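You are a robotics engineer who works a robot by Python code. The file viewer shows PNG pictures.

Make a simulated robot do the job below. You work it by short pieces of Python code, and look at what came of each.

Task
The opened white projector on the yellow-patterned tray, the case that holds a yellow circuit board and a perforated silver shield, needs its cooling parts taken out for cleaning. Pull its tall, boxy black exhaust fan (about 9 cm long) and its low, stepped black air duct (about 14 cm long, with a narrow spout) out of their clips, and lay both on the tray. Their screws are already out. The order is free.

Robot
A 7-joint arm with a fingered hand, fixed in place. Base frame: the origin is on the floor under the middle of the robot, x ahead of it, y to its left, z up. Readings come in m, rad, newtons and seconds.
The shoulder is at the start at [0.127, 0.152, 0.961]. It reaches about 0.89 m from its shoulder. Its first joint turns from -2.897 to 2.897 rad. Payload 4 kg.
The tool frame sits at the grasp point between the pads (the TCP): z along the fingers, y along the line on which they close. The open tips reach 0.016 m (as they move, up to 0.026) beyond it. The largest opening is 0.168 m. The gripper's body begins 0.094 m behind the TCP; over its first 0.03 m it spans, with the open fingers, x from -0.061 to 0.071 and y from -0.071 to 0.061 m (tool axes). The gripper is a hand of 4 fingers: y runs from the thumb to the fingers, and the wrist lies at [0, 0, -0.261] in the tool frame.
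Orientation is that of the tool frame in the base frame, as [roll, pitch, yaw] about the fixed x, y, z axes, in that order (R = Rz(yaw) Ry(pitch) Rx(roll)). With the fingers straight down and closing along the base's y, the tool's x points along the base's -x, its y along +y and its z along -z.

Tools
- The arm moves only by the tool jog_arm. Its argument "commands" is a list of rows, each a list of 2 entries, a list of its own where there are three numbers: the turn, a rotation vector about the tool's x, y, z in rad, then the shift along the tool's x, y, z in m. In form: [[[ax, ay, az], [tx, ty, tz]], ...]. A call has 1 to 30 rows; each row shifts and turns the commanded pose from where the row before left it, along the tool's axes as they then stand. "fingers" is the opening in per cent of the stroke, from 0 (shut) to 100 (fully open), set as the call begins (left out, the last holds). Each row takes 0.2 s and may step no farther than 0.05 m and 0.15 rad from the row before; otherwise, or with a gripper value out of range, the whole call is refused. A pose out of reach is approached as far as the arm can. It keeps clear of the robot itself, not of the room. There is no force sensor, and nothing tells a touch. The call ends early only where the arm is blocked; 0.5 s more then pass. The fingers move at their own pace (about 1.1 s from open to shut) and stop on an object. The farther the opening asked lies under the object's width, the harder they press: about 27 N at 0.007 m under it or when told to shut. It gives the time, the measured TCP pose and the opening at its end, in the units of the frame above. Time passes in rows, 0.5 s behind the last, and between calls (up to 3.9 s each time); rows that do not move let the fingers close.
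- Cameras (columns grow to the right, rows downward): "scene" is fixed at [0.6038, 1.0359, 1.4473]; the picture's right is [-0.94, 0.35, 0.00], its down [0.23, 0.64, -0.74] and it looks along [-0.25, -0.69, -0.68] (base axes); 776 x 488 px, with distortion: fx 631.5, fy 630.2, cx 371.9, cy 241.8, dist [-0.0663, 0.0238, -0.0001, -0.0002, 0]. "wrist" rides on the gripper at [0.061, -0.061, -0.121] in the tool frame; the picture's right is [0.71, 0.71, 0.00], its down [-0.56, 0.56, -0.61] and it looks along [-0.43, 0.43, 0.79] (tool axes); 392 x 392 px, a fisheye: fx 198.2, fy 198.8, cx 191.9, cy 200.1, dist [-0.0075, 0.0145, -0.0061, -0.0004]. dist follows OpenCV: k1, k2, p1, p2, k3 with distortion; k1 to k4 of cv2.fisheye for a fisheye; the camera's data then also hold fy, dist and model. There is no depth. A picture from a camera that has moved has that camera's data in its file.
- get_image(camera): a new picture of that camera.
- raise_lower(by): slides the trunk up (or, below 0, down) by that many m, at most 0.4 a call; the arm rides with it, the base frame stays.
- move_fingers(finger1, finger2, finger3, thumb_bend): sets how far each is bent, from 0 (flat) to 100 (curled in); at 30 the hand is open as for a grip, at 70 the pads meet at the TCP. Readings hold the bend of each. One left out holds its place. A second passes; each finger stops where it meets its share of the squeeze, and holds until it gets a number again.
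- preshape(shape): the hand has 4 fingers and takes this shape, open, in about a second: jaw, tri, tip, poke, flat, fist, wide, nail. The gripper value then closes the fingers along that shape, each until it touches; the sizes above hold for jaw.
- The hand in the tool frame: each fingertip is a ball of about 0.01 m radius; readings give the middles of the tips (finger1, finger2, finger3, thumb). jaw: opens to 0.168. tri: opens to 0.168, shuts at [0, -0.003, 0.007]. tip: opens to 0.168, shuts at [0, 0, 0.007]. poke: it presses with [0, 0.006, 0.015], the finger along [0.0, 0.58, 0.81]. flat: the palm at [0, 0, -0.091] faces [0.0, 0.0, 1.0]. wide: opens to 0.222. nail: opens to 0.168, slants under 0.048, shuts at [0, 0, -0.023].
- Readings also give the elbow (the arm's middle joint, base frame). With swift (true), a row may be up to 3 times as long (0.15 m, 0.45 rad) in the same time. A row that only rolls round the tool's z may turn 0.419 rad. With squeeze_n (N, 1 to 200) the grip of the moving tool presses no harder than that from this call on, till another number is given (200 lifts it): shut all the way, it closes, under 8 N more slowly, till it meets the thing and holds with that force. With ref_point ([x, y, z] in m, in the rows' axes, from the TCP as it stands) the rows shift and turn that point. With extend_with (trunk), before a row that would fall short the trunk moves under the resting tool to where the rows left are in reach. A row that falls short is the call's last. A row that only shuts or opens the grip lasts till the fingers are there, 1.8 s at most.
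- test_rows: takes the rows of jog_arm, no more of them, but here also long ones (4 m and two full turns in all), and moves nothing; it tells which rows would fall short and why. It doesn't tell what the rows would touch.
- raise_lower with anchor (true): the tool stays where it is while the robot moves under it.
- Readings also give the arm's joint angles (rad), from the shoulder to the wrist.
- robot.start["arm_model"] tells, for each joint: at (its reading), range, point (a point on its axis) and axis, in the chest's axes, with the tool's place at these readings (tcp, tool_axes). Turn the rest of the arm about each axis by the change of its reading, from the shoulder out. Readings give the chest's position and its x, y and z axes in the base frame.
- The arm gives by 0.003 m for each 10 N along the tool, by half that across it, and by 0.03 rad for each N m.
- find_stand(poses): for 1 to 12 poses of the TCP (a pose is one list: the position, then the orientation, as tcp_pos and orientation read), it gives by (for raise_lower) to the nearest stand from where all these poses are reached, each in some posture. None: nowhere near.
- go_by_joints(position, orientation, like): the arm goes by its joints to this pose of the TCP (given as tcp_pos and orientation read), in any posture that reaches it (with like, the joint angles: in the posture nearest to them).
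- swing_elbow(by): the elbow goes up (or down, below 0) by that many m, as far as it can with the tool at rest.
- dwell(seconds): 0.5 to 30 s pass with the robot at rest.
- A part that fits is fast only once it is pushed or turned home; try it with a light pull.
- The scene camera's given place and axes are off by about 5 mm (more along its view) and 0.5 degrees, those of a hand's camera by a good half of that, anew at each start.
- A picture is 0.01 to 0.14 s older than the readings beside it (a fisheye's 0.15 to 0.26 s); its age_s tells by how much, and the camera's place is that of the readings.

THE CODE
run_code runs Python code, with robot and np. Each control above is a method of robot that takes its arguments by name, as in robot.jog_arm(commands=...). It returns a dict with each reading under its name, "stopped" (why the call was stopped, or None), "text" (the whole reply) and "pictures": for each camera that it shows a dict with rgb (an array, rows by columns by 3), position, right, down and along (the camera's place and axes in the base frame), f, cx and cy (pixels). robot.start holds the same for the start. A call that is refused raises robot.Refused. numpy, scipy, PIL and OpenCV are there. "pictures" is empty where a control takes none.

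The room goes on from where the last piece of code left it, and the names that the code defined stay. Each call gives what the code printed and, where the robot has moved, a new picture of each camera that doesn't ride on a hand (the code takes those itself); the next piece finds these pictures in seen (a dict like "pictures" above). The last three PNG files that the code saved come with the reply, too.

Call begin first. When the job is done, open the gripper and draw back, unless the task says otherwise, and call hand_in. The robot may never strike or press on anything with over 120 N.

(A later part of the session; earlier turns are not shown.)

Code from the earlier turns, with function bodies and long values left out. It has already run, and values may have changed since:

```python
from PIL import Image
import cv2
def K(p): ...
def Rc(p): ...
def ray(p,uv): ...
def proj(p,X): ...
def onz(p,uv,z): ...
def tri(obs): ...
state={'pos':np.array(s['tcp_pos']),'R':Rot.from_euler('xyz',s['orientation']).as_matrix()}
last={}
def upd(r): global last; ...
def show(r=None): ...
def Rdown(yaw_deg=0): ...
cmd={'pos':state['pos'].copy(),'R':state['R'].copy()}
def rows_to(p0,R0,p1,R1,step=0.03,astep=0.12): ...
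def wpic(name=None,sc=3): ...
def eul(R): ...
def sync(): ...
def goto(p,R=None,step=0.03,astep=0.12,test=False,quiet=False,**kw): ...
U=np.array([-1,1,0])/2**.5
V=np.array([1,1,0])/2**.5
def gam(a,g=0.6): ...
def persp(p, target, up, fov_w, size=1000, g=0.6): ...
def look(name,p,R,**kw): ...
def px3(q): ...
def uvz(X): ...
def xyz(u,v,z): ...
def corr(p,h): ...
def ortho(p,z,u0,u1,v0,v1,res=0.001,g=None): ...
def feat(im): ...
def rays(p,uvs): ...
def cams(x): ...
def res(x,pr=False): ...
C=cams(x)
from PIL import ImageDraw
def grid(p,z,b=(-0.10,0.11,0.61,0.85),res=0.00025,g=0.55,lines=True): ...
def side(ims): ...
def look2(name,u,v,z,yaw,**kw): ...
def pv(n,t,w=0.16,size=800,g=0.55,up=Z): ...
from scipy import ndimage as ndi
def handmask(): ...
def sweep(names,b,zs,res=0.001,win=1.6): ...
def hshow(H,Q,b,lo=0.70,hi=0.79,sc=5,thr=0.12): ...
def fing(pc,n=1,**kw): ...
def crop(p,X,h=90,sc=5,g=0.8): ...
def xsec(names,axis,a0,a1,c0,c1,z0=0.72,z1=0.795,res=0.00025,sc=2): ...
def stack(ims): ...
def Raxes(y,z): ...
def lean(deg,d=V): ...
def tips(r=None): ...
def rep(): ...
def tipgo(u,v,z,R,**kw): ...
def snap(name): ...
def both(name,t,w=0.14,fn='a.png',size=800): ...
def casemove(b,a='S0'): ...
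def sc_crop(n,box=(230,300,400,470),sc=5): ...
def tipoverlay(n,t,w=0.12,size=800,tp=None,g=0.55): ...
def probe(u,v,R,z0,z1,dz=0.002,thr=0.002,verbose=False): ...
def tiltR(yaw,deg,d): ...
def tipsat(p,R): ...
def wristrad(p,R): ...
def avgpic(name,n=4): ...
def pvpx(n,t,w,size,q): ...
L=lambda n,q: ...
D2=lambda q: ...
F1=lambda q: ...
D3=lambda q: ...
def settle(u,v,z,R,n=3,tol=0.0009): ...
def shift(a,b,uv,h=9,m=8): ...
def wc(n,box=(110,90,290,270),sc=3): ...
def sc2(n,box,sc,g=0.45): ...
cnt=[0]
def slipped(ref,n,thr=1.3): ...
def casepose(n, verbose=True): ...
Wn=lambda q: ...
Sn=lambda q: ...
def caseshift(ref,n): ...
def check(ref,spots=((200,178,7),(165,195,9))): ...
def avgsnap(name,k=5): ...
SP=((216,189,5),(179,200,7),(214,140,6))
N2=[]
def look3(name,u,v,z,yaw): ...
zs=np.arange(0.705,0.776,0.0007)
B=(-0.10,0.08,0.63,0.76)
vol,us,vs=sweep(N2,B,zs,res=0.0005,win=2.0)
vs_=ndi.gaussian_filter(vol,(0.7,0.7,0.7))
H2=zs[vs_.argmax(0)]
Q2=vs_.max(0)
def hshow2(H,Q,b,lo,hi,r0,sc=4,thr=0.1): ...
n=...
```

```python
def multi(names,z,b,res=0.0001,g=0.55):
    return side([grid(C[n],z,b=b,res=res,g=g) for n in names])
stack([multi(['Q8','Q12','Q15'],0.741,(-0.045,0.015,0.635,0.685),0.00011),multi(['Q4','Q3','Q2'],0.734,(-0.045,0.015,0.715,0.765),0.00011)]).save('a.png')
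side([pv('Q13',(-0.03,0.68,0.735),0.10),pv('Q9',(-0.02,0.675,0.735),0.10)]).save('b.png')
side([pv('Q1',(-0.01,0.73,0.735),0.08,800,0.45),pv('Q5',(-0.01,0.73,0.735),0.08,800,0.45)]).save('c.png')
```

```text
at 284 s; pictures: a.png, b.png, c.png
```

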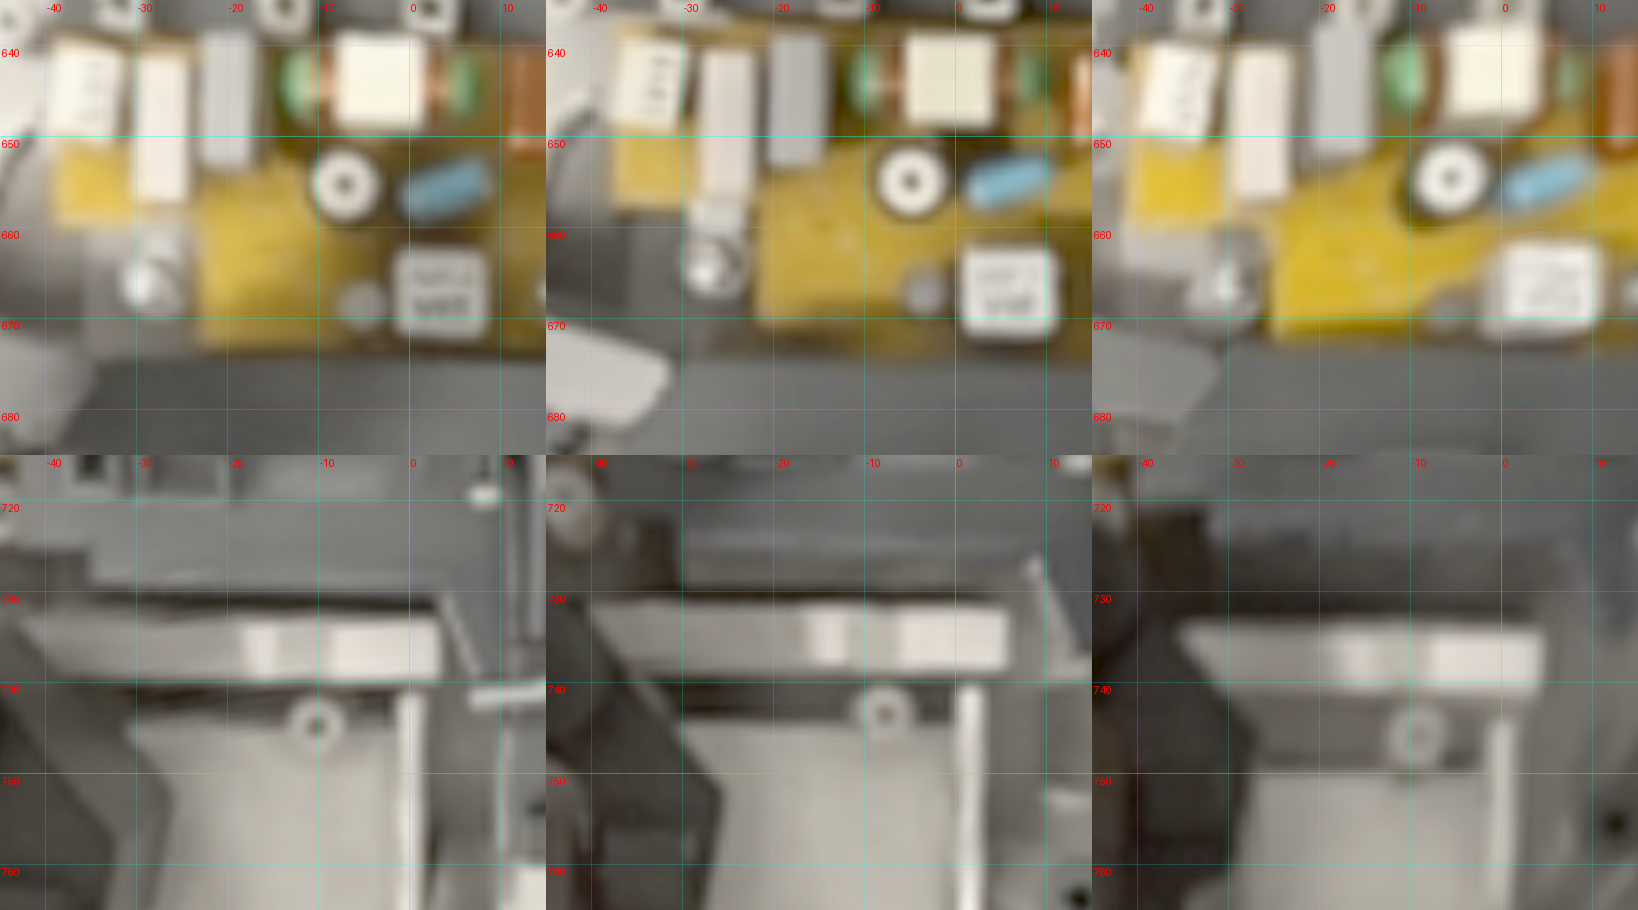

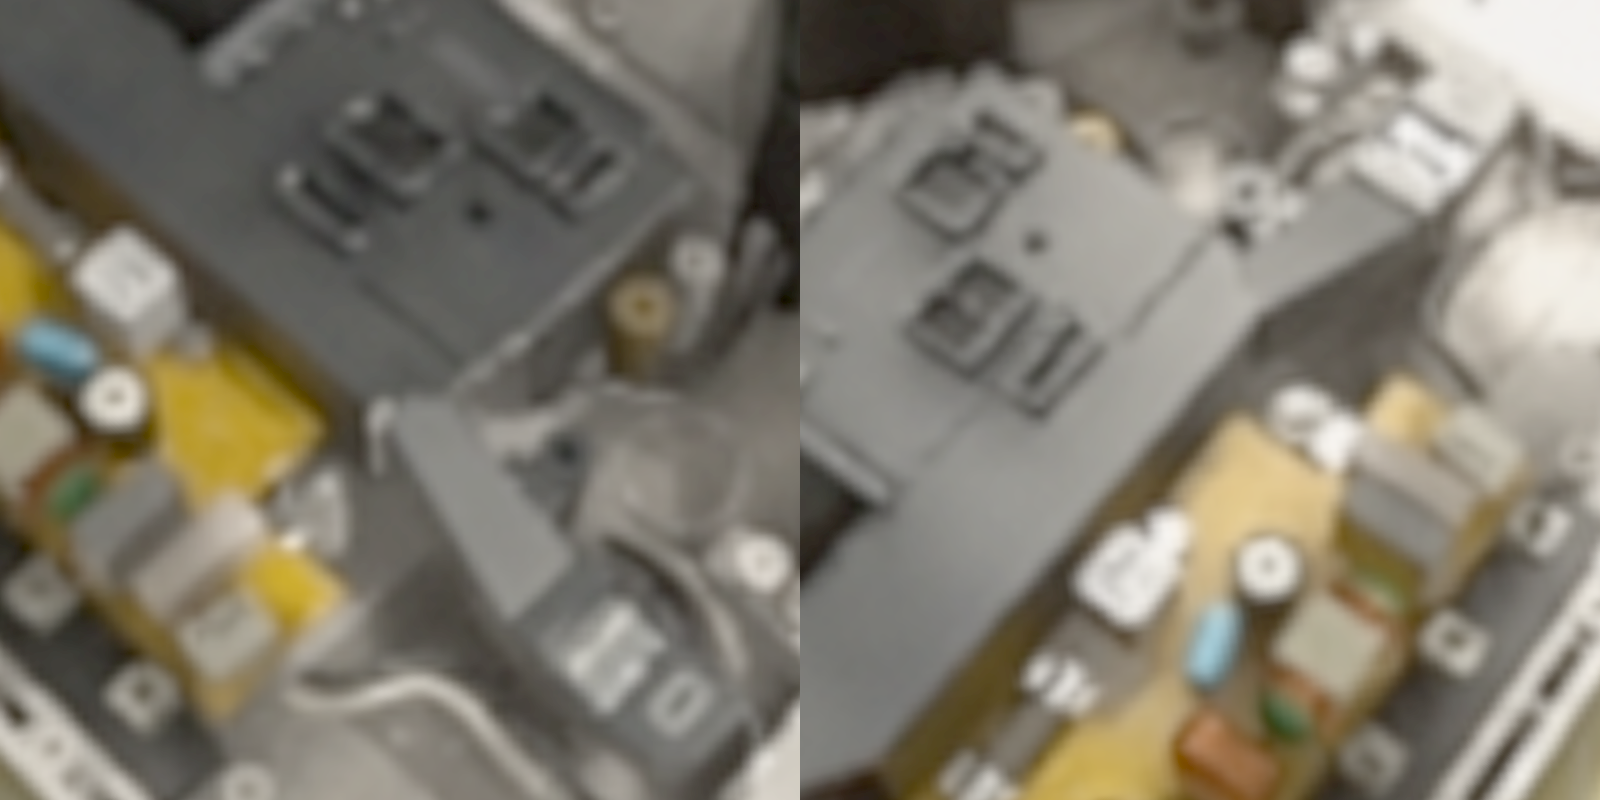

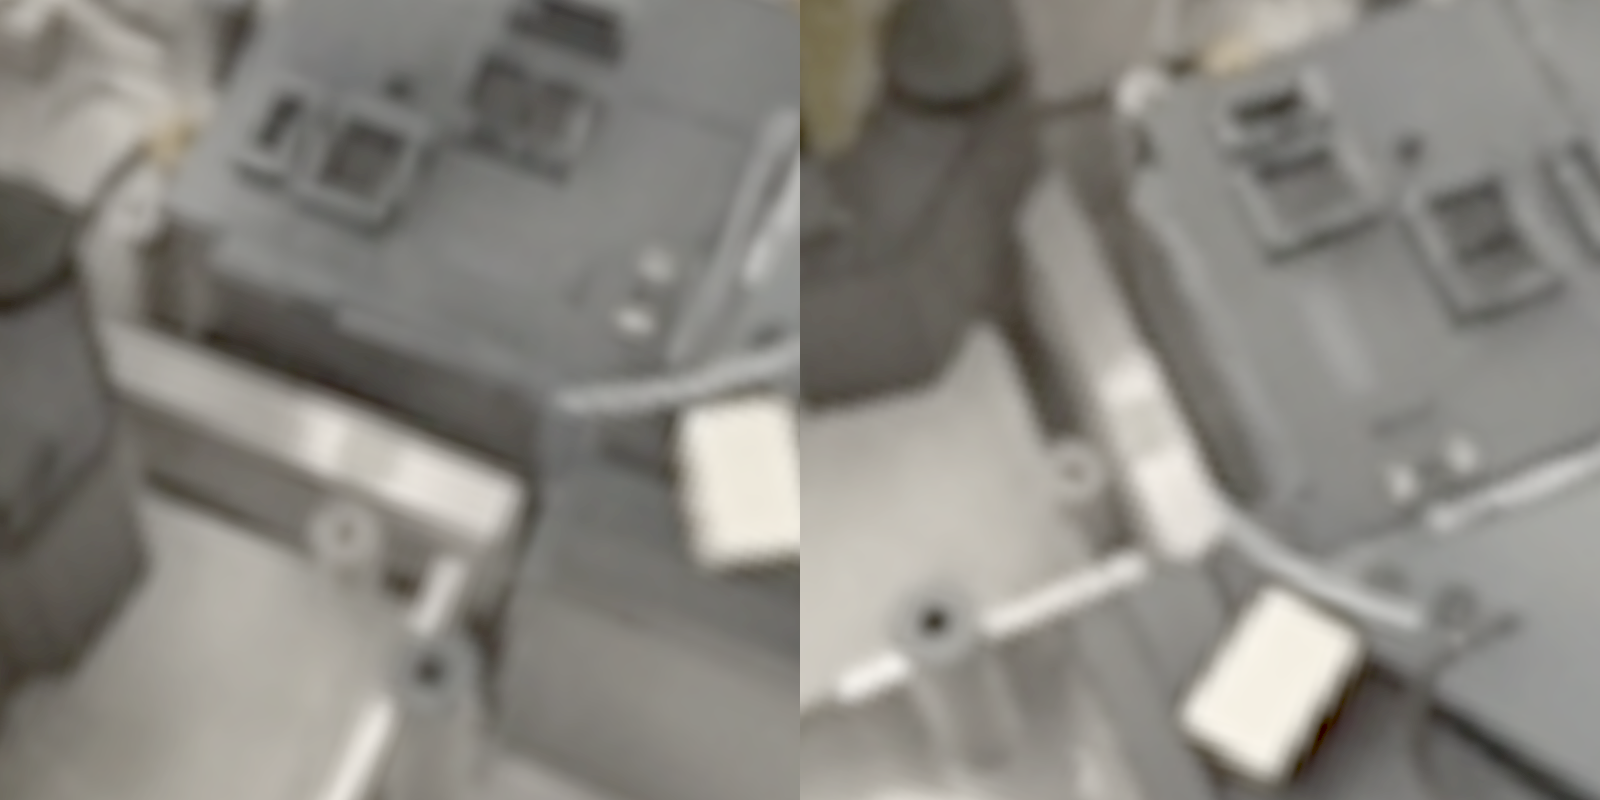

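```python
goto(xyz(-0.014,0.70,0.83),Rdown(30),astep=0.14,quiet=True)
yv=V*np.cos(0.03)+U*np.sin(0.03)
RD=Raxes(yv,lean(4,yv))
goto(xyz(-0.014,0.703,0.82),RD,astep=0.14,quiet=True)
upd(robot.move_fingers(finger1=0,finger2=55.5,finger3=0,thumb_bend=55.5));upd(robot.dwell(seconds=1.5));rep()
tipgo(-0.014,0.7035,0.78,RD,step=0.012);upd(robot.dwell(seconds=0.5));sync()
settle(-0.014,0.7035,0.762,RD,n=2);rep();print(np.round(tips()*1000,1));print(last['text'])
snap('d0')
side([tipoverlay('d0',(-0.014,0.70,0.75),0.16),tipoverlay('sd0',(-0.014,0.70,0.75),0.16)]).save('a.png');wc('d0',(0,0,392,392),3).save('b.png')
```

```text
t 290.9 tcp uvz [-0.0124  0.7043  0.8196] err [ 1.6  1.3 -0.4] rot err [ 0.003 -0.004 -0.   ] w 0.1218 [0.0, 47.0, 0.0, 55.0] tips [[-10.9, 760.9, 811.4], [-13.4, 663.8, 810.2]]
t 294.4 tcp uvz [-0.0151  0.7031  0.7709] err [-1.   0.1  1.9] rot err [ 0.    -0.003 -0.002] w 0.1218 [0.0, 55.0, 0.0, 55.0] tips [[-13.0, 744.5, 766.6], [-16.1, 662.7, 761.4]]
[[ 113.1  698.3  787.4]
 [ -13.   744.5  766.6]
 [-142.9  706.3  788.6]
 [ -16.1  662.7  761.4]]
clock: 294.4
tcp_pos: [0.5078, 0.4865, 0.7709]
orientation: [3.072, 0.003, 2.388]
width: 0.1218
shape: fingers
bend: [0.0, 55.0, 0.0, 55.0]
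fingertips: [[0.1282, 0.0005, -0.0169], [0.0008, 0.0411, 0.0072], [-0.1279, 0.0004, -0.0173], [0.0003, -0.041, 0.0067]]
joint angles: [-0.983, 0.209, 0.908, 1.309, -0.003, 0.855, -0.04]
elbow: [0.3138, 0.2953, 1.1753]
joints allow a turn about the tool's z of: [3.142, -3.142]
trunk travel left (down, up): [-0.525, 0.065]
chest position: [-0.0004, 0.0003, 1.0404]
chest axes: [[1.0, 0.0, 0.0], [0.0, 1.0, -0.0003], [0.0, 0.0003, 1.0]]
at 294 s; pictures: scene, a.png, b.png
```

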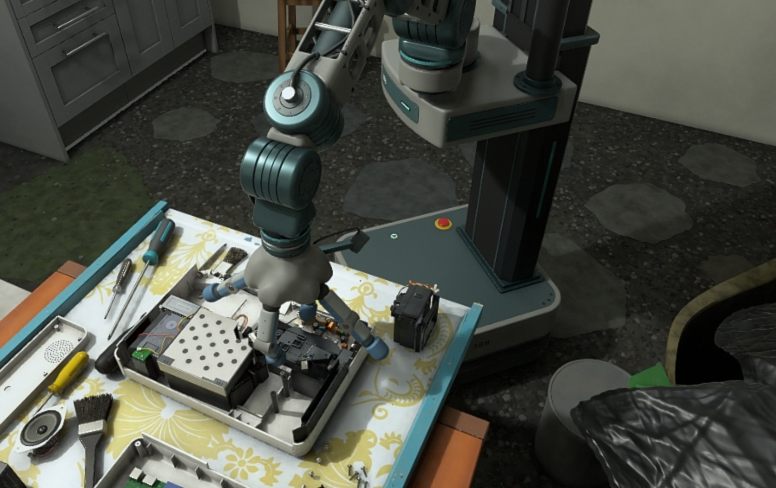

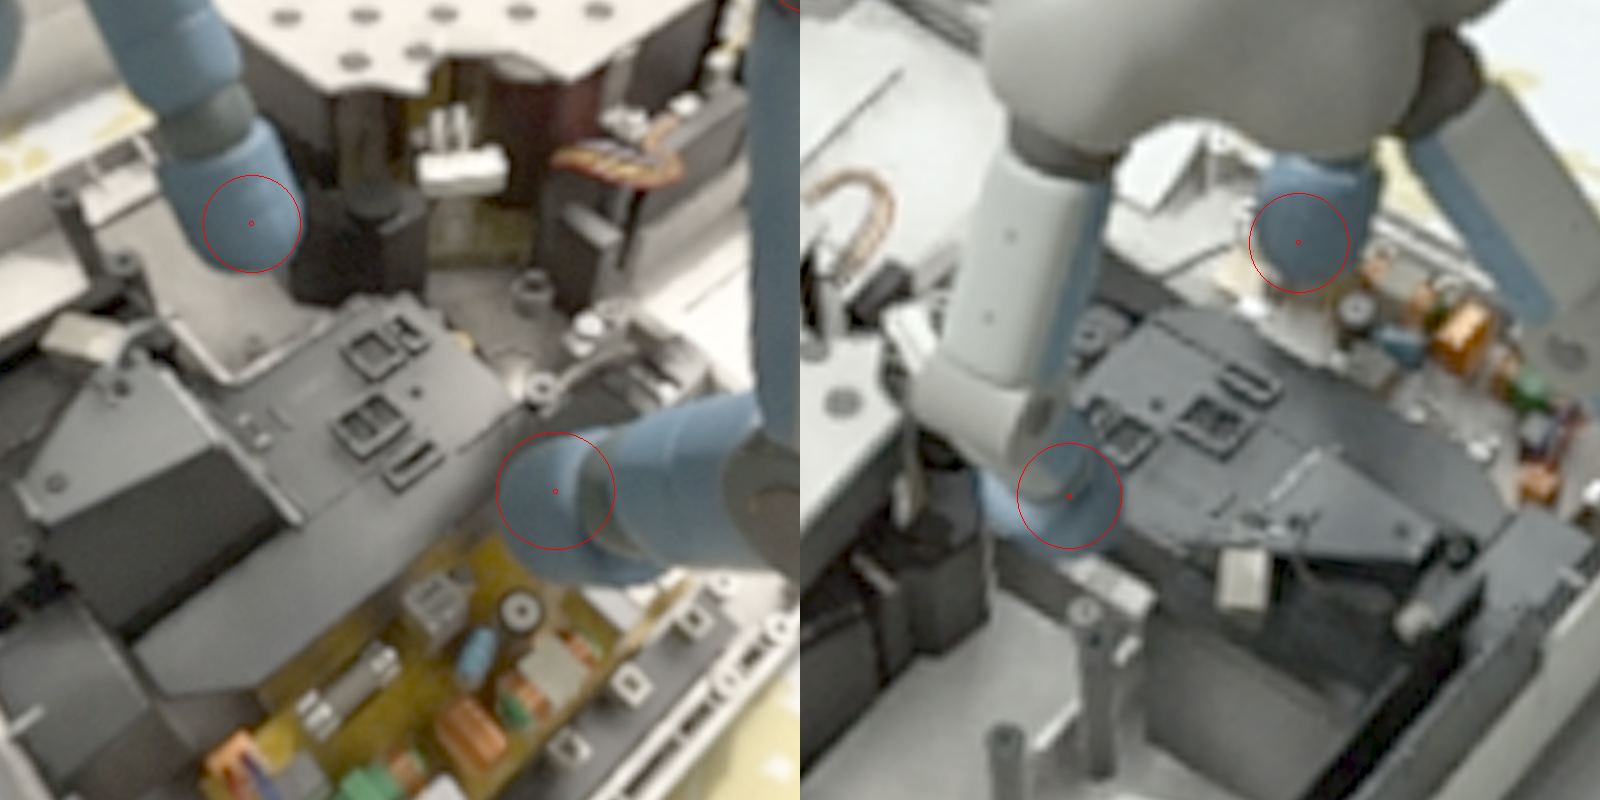

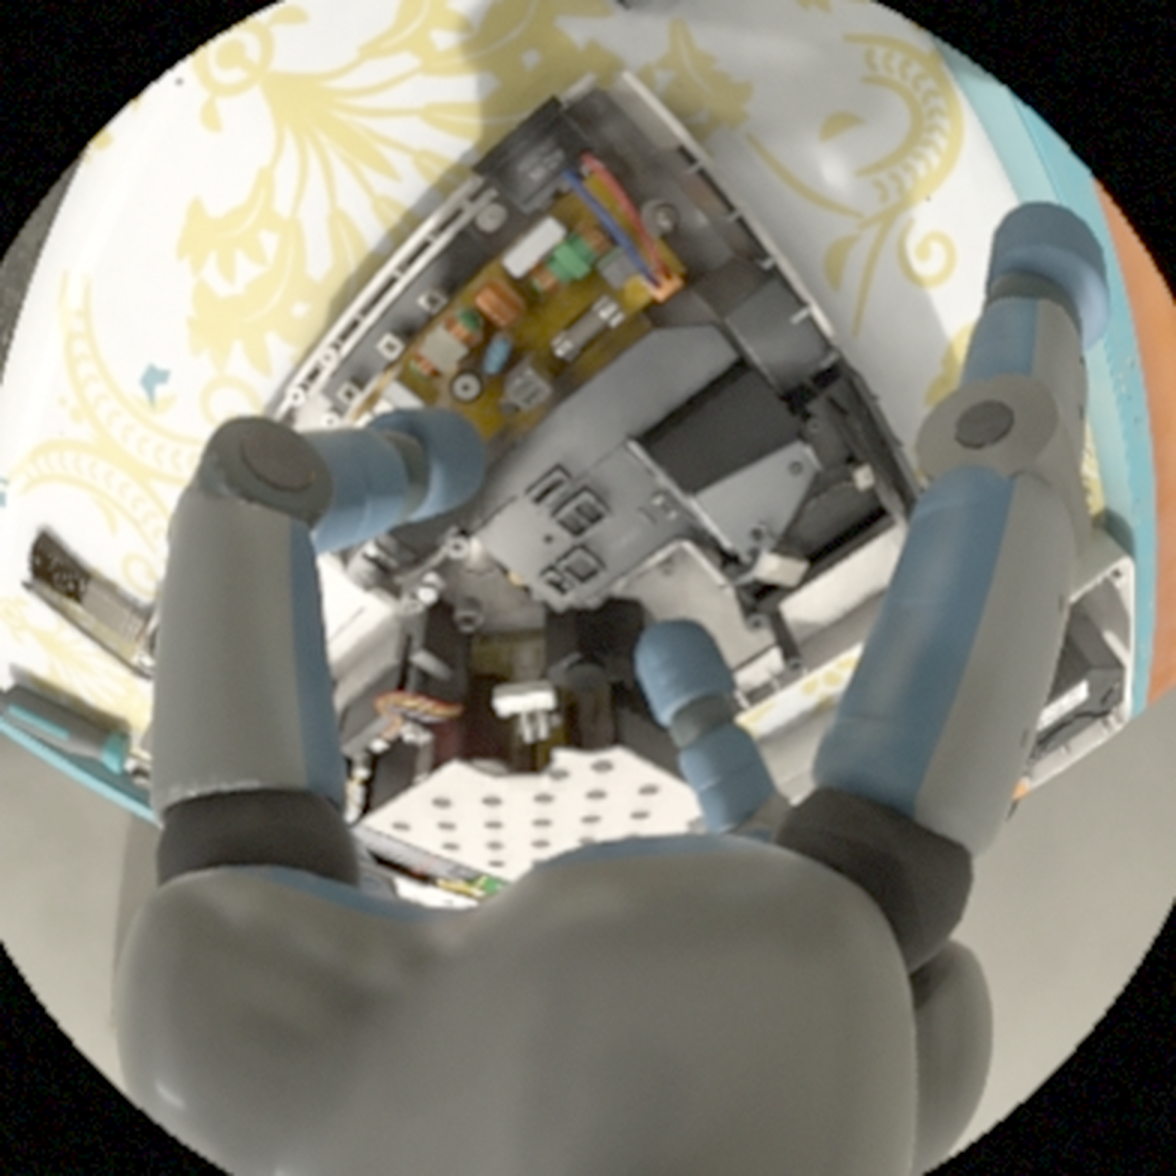

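```python
upd(robot.move_fingers(finger2=56,thumb_bend=56));upd(robot.dwell(seconds=1.0));rep()
sync();settle(-0.014,0.704,0.755,RD,n=2);rep();sync()
for z in [0.751,0.748,0.746,0.744,0.742,0.740]:
    tipgo(-0.014,0.704,z,RD,step=0.004);upd(robot.dwell(seconds=0.5));rep()
    if (state['pos']-cmd['pos'])[2]>0.0028: break
print(np.round(tips()*1000,1))
snap('d1');print(caseshift('sd0','sd1'))
side([tipoverlay('d1',(-0.014,0.70,0.745),0.14),tipoverlay('sd1',(-0.014,0.70,0.745),0.14)]).save('a.png')
```

```text
t 296.2 tcp uvz [-0.0155  0.7032  0.771 ] err [-1.5  0.2  2. ] rot err [-0.001  0.    -0.002] w 0.1212 [0.0, 56.0, 0.0, 56.0] tips [[-14.1, 742.8, 766.8], [-16.6, 665.6, 761.1]]
t 297.5 tcp uvz [-0.0148  0.7036  0.7614] err [-0.8  0.1 -0.6] rot err [0.    0.001 0.   ] w 0.1212 [0.0, 56.0, 0.0, 56.0] tips [[-13.6, 743.1, 757.1], [-15.9, 666.0, 751.6]]
t 298.6 tcp uvz [-0.0151  0.7036  0.76  ] err [-1.1  0.1  2. ] rot err [ 0.    -0.001 -0.002] w 0.1212 [0.0, 56.0, 0.0, 56.0] tips [[-13.8, 743.1, 755.7], [-16.2, 666.0, 750.2]]
t 299.6 tcp uvz [-0.0139  0.703   0.7558] err [ 0.2 -0.5  0.8] rot err [-0.001  0.    -0.002] w 0.1212 [0.0, 56.0, 0.0, 56.0] tips [[-12.5, 742.6, 751.6], [-15.0, 665.4, 745.9]]
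t 300.5 tcp uvz [-0.0146  0.7027  0.753 ] err [-0.6 -0.9  0. ] rot err [-0.001 -0.     0.   ] w 0.1212 [0.0, 56.0, 0.0, 56.0] tips [[-13.4, 742.2, 748.8], [-15.7, 665.1, 743.1]]
t 301.5 tcp uvz [-0.0146  0.7034  0.7524] err [-0.6 -0.2  1.4] rot err [-0.001 -0.     0.   ] w 0.1212 [0.0, 56.0, 0.0, 56.0] tips [[-13.4, 742.9, 748.2], [-15.7, 665.8, 742.5]]
t 303.3 tcp uvz [-0.0153  0.7046  0.7503] err [-1.3  1.   1.3] rot err [-0.001 -0.     0.002] w 0.1213 [0.0, 56.0, 0.0, 56.0] tips [[-14.1, 744.1, 746.1], [-16.3, 665.9, 741.1]]
t 304.5 tcp uvz [-0.0152  0.7045  0.7503] err [-1.2  1.   3.3] rot err [ 0.002 -0.001  0.001] w 0.1213 [0.0, 56.0, 0.0, 56.0] tips [[-14.0, 744.1, 746.0], [-16.3, 665.8, 741.2]]
[[ 112.9  700.2  767.1]
 [ -14.   744.1  746. ]
 [-144.1  707.2  767.1]
 [ -16.3  665.8  741.2]]
[(0.0, 0.0), (-0.25, 0.25), (0.0, 0.0)]
at 304 s; pictures: scene, a.png
```

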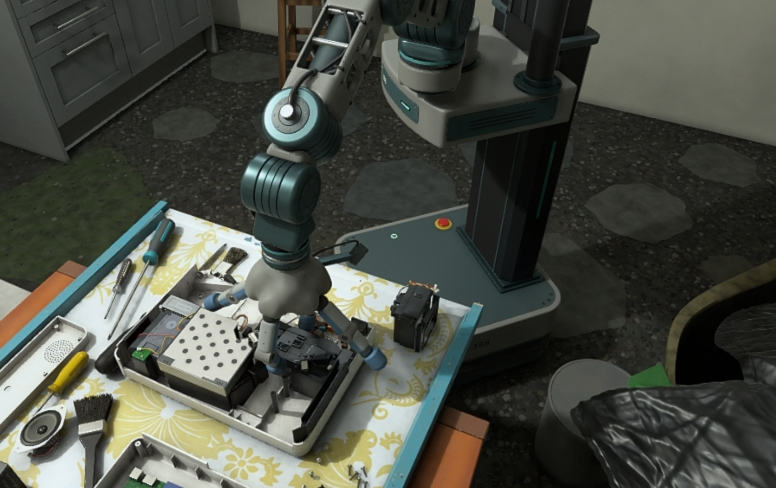

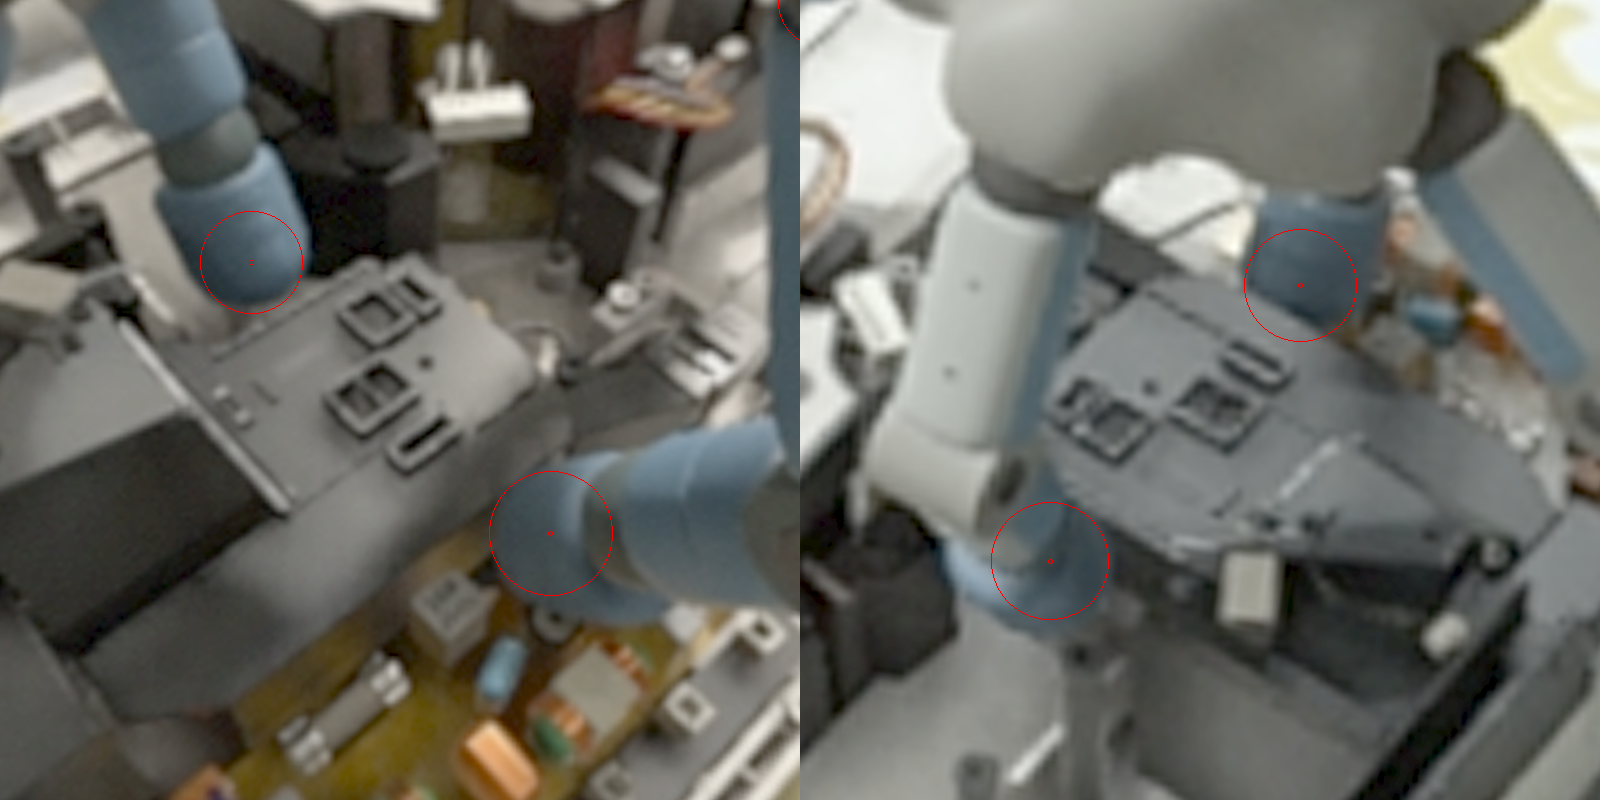

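```python
th=np.array([0.0003,-0.039,0.0068])
def bythumb(u,v,z,deg,**kw):
    R=Raxes(yv,lean(deg,yv));return goto(xyz(u,v,z)-R@th,R,quiet=True,**kw)
for deg in [3,2,1,0,-1]:
    bythumb(-0.015,0.6645,0.7400,deg);upd(robot.dwell(seconds=0.5));print(deg,end=' ');rep()
snap('d2');print(caseshift('sd0','sd2'))
side([tipoverlay('d2',(-0.014,0.70,0.745),0.14),tipoverlay('sd2',(-0.014,0.70,0.745),0.14)]).save('a.png')
```

```text
3 t 305.7 tcp uvz [-0.0151  0.7021  0.7498] err [-0.9 -1.   1. ] rot err [-0.002 -0.004 -0.001] w 0.1206 [0.0, 56.0, 0.0, 59.0] tips [[-13.8, 741.6, 744.9], [-16.6, 666.5, 739.1]]
2 t 307.0 tcp uvz [-0.0152  0.7042  0.7509] err [-1.1  1.   2.7] rot err [-0.001 -0.005  0.001] w 0.121 [0.0, 56.0, 0.0, 57.0] tips [[-14.0, 743.6, 745.3], [-16.3, 667.4, 742.5]]
1 t 308.0 tcp uvz [-0.0143  0.7023  0.7494] err [-0.1 -1.1  1.9] rot err [-0.004 -0.001  0.001] w 0.1213 [0.0, 56.0, 0.0, 57.0] tips [[-13.1, 741.6, 743.2], [-15.4, 665.4, 741.5]]
0 t 309.0 tcp uvz [-0.0141  0.7024  0.7495] err [ 0.1 -1.1  2.7] rot err [-0.003 -0.001  0.002] w 0.1213 [0.0, 56.0, 0.0, 57.0] tips [[-12.9, 741.6, 742.6], [-15.1, 665.3, 742.3]]
-1 t 309.9 tcp uvz [-0.0141  0.7023  0.7494] err [-0.  -1.3  3.3] rot err [-0.004 -0.003  0.003] w 0.1212 [0.0, 56.0, 0.0, 57.0] tips [[-13.1, 741.3, 743.1], [-15.2, 665.1, 742.8]]
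[(0.0, 0.0), (-0.25, 0.25), (0.0, 0.0)]
at 310 s; pictures: scene, a.png
```

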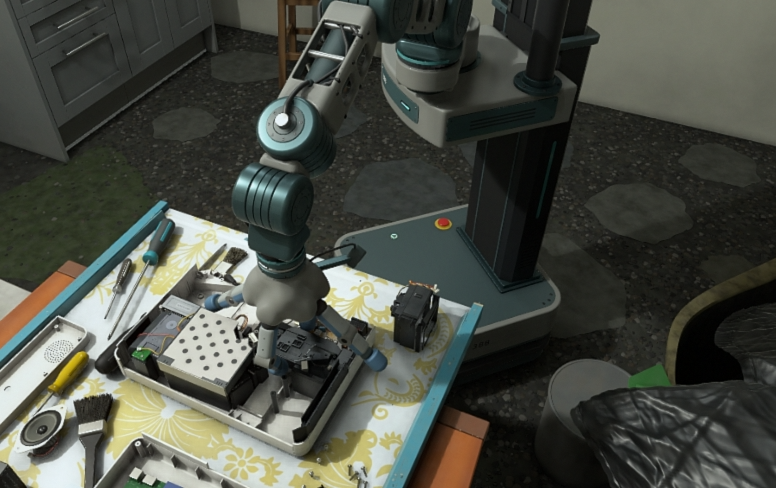

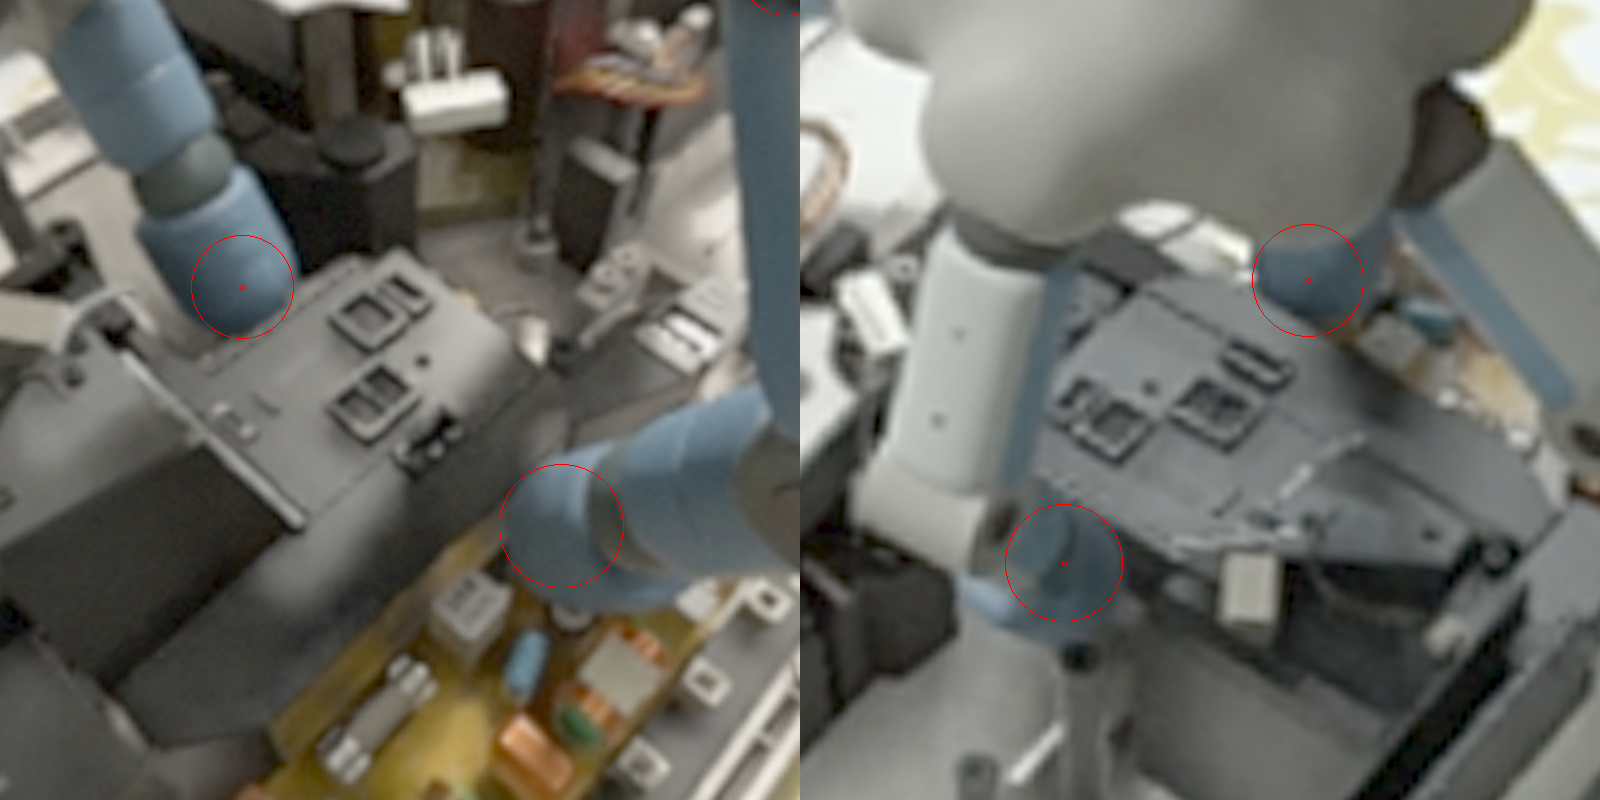

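```python
RD=Raxes(yv,lean(1.3,yv))
goto(xyz(-0.014,0.7025,0.7492),RD,quiet=True);upd(robot.dwell(seconds=0.5));rep()
upd(robot.move_fingers(finger2=70,thumb_bend=70));rep();upd(robot.dwell(seconds=1.5));rep();print(last['fingertips'])
snap('d3');print(caseshift('sd0','sd3'))
side([tipoverlay('d3',(-0.014,0.70,0.745),0.14),tipoverlay('sd3',(-0.014,0.70,0.745),0.14)]).save('a.png')
```

```text
t 311.3 tcp uvz [-0.0137  0.703   0.7509] err [0.3 0.5 1.7] rot err [-0.002 -0.001  0.003] w 0.1212 [0.0, 56.0, 0.0, 57.0] tips [[-13.0, 741.9, 745.1], [-14.7, 666.1, 742.9]]
t 312.5 tcp uvz [-0.014   0.6989  0.7543] err [-0.  -3.6  5.1] rot err [ 0.002 -0.003  0.007] w 0.1209 [0.0, 54.0, 0.0, 67.0] tips [[-13.0, 739.3, 741.5], [-14.6, 668.1, 738.7]]
t 314.0 tcp uvz [-0.0135  0.7005  0.7552] err [ 0.5 -2.   6. ] rot err [-0.002 -0.001  0.007] w 0.1211 [0.0, 54.0, 0.0, 67.0] tips [[-12.9, 740.0, 741.4], [-13.7, 669.4, 739.6]]
[[0.1282, 0.0005, -0.0169], [-0.0003, 0.0391, 0.0148], [-0.1289, 0.0001, -0.0167], [0.0005, -0.0315, 0.0148]]
[(0.0, 0.0), (0.0, 0.25), (0.0, 0.0)]
at 314 s; pictures: scene, a.png
```

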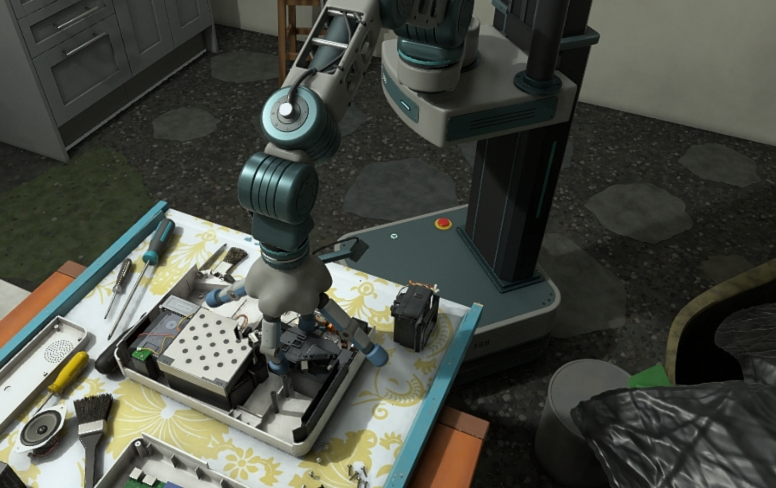

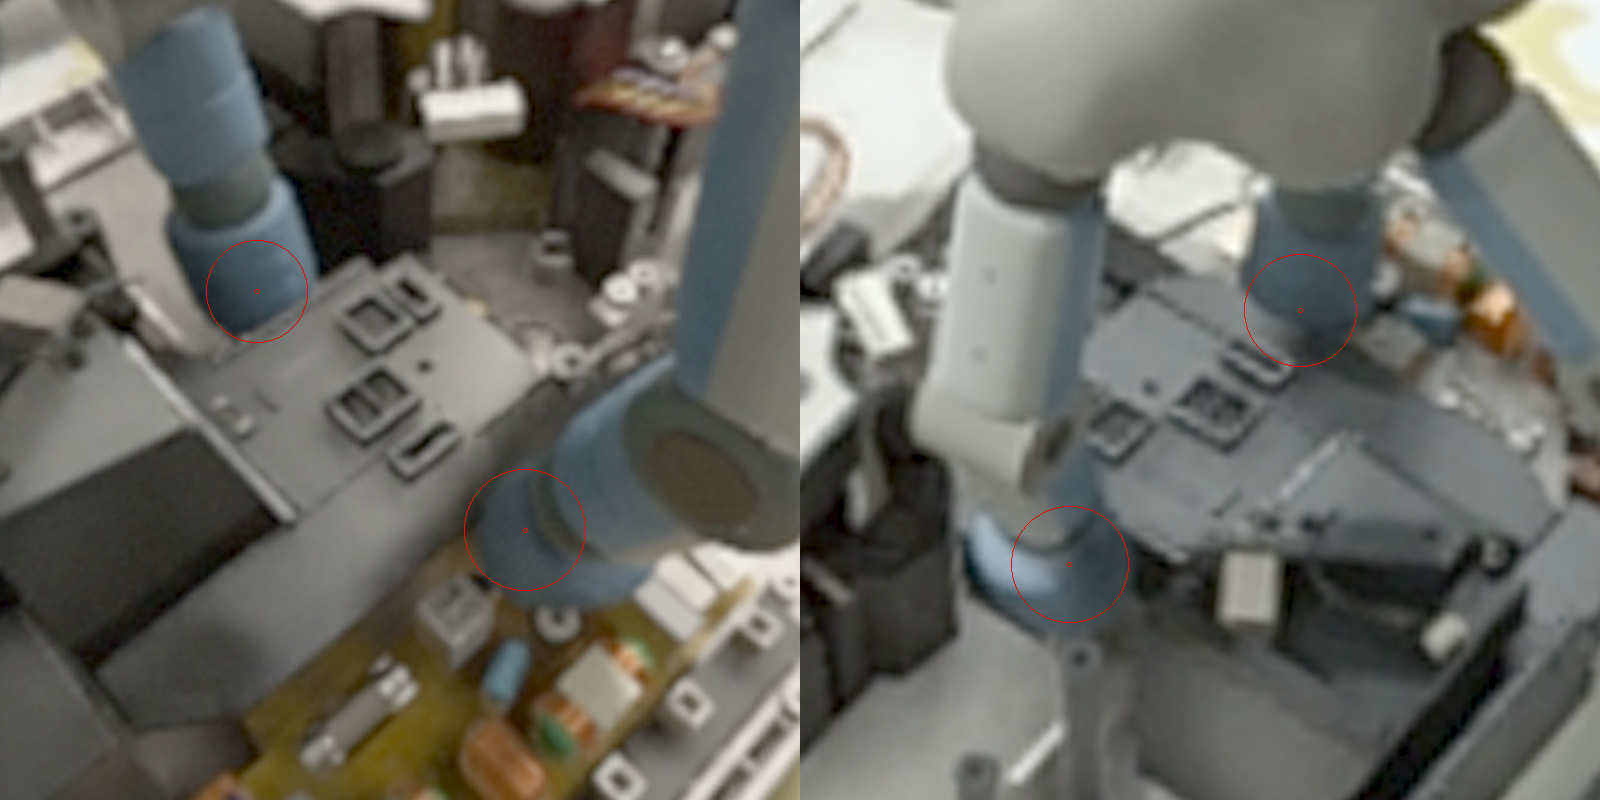

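```python
for z in [0.752,0.755,0.757]:
    goto(xyz(-0.014,0.7015,z),RD,quiet=True);upd(robot.dwell(seconds=0.7));rep()
snap('d4');print(caseshift('sd0','sd4'),shift('sd3','sd4',(291,349),6),last['fingertips'])
side([tipoverlay('d4',(-0.014,0.70,0.745),0.14),tipoverlay('sd4',(-0.014,0.70,0.745),0.14)]).save('a.png')
```

```text
t 315.0 tcp uvz [-0.0135  0.7005  0.7554] err [ 0.5 -1.   3.4] rot err [ 0.    -0.001  0.007] w 0.1211 [0.0, 54.0, 0.0, 67.0] tips [[-12.9, 740.0, 741.5], [-13.7, 669.4, 739.9]]
t 316.1 tcp uvz [-0.0146  0.7     0.7565] err [-0.6 -1.5  1.5] rot err [ 0.    -0.001  0.007] w 0.1209 [0.0, 54.0, 0.0, 68.0] tips [[-13.1, 740.1, 742.3], [-14.8, 669.9, 740.4]]
t 317.5 tcp uvz [-0.0144  0.6994  0.7578] err [-0.4 -2.1  0.8] rot err [ 0.002 -0.002  0.003] w 0.1205 [0.0, 53.0, 0.0, 68.0] tips [[-13.1, 740.7, 742.9], [-14.6, 669.3, 741.5]]
[(0.0, 0.0), (0.0, 0.25), (0.0, 0.0)] (-0.25, 0.75, 0.96) [[0.1282, 0.0005, -0.0169], [0.0002, 0.041, 0.0157], [-0.1289, 0.0001, -0.0167], [0.0006, -0.0304, 0.0157]]
at 317 s; pictures: scene, a.png
```

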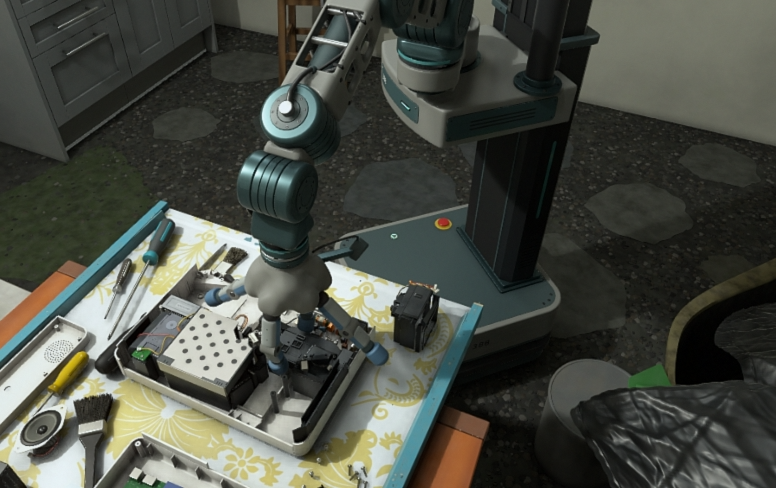

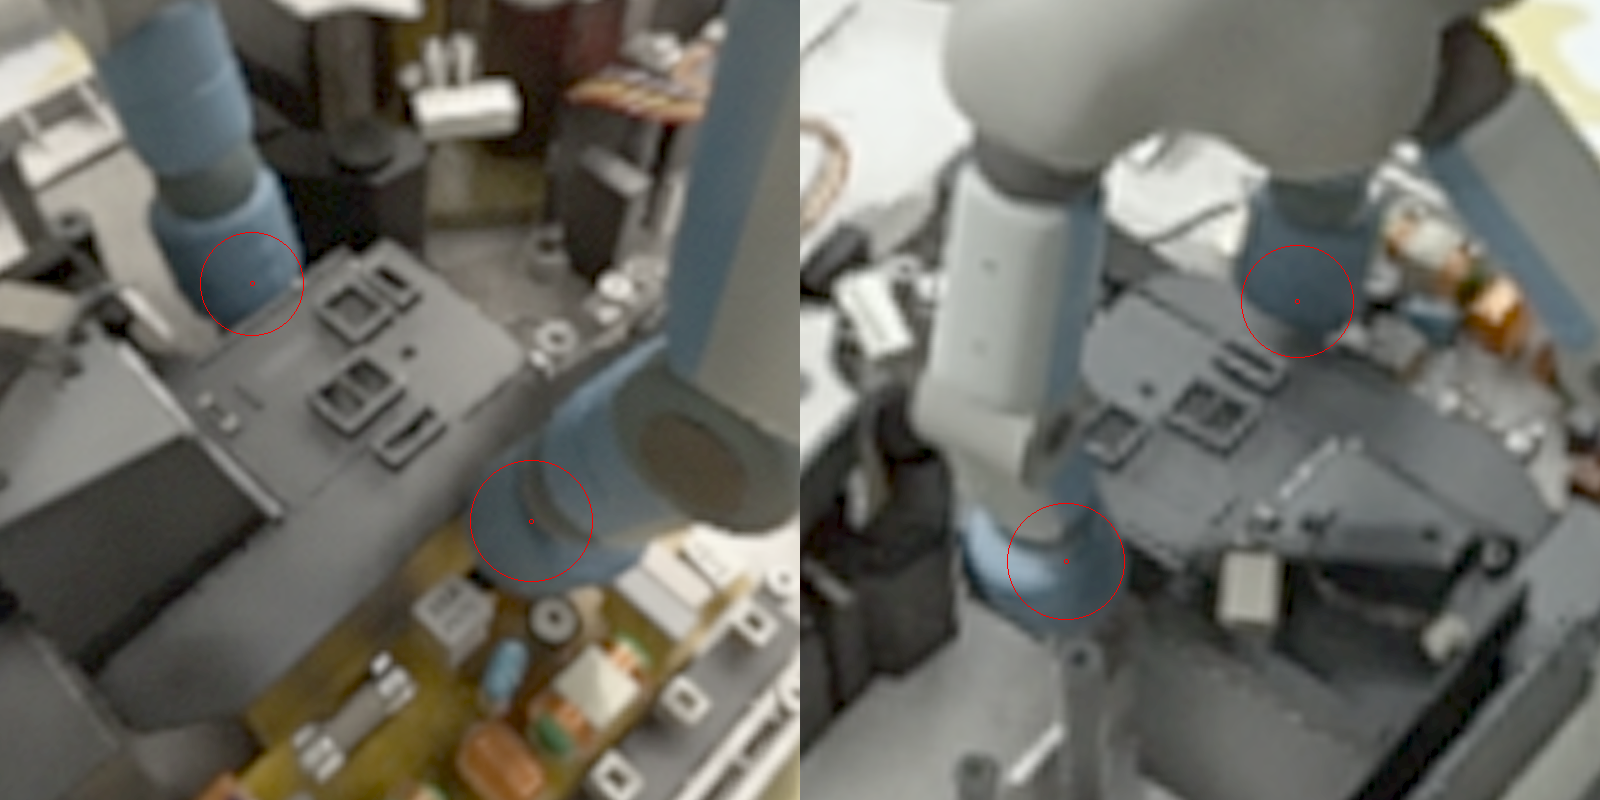

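```python
DS=((194,172,10),(190,191,7),(222,168,6))
def dcheck(ref):
    cnt[0]+=1;n='m%d'%cnt[0];snap(n);cs=caseshift('s'+ref,'s'+n);ih=[shift(ref,n,q[:2],q[2],6) for q in DS]
    t=tips()
    print('  uvz',np.round(uvz(state['pos'])*1000,1),'err',np.round((uvz(state['pos'])-uvz(cmd['pos']))*1000,1),'gap',round(float(np.linalg.norm(t[1]-t[3])*1000),1),last['bend'][1::2],'inhand',ih,'case',cs,'duct',shift('s'+ref,'s'+n,(291,349),6,10))
    return n,max(np.hypot(*c) for c in cs),ih,np.linalg.norm(t[1]-t[3])
for z in [0.7595,0.762,0.7645]:
    goto(xyz(-0.014,0.7015,z),RD,quiet=True);upd(robot.dwell(seconds=0.5));n,cm,ih,gap=dcheck('d4')
    if cm>0.9 or gap<0.066: print('halt');break
side([wc(k,(110,80,290,260),4) for k in['d4',n]]).save('a.png');side([sc2(k,(240,290,380,400),6,0.55) for k in['sd4','s'+n]]).save('b.png')
```

```text
uvz [-14.6 700.1 760.4] err [-0.6 -1.4  0.9] gap 71.4 [53.0, 68.0] inhand [(0.5, -0.25, 0.94), (0.25, 0.0, 0.99), (-1.75, -2.0, 0.95)] case [(0.0, 0.0), (0.0, 0.0), (0.0, 0.0)] duct (0.25, -0.5, 0.95)
  uvz [-14.4 699.9 760.9] err [-0.4 -1.6 -1.1] gap 71.4 [53.0, 68.0] inhand [(0.5, -0.25, 0.9), (0.25, 0.0, 0.99), (1.25, 1.0, 0.96)] case [(0.0, 0.0), (0.0, 0.0), (0.0, 0.0)] duct (0.0, -1.25, 0.96)
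  uvz [-14.2 700.5 763.3] err [-0.2 -1.  -1.2] gap 71.4 [53.0, 68.0] inhand [(0.5, -0.25, 0.92), (0.25, -0.25, 0.99), (1.0, 0.5, 0.97)] case [(0.0, 0.0), (0.25, 0.0), (0.0, 0.0)] duct (-0.25, -2.5, 0.94)
at 320 s; pictures: scene, a.png, b.png
```

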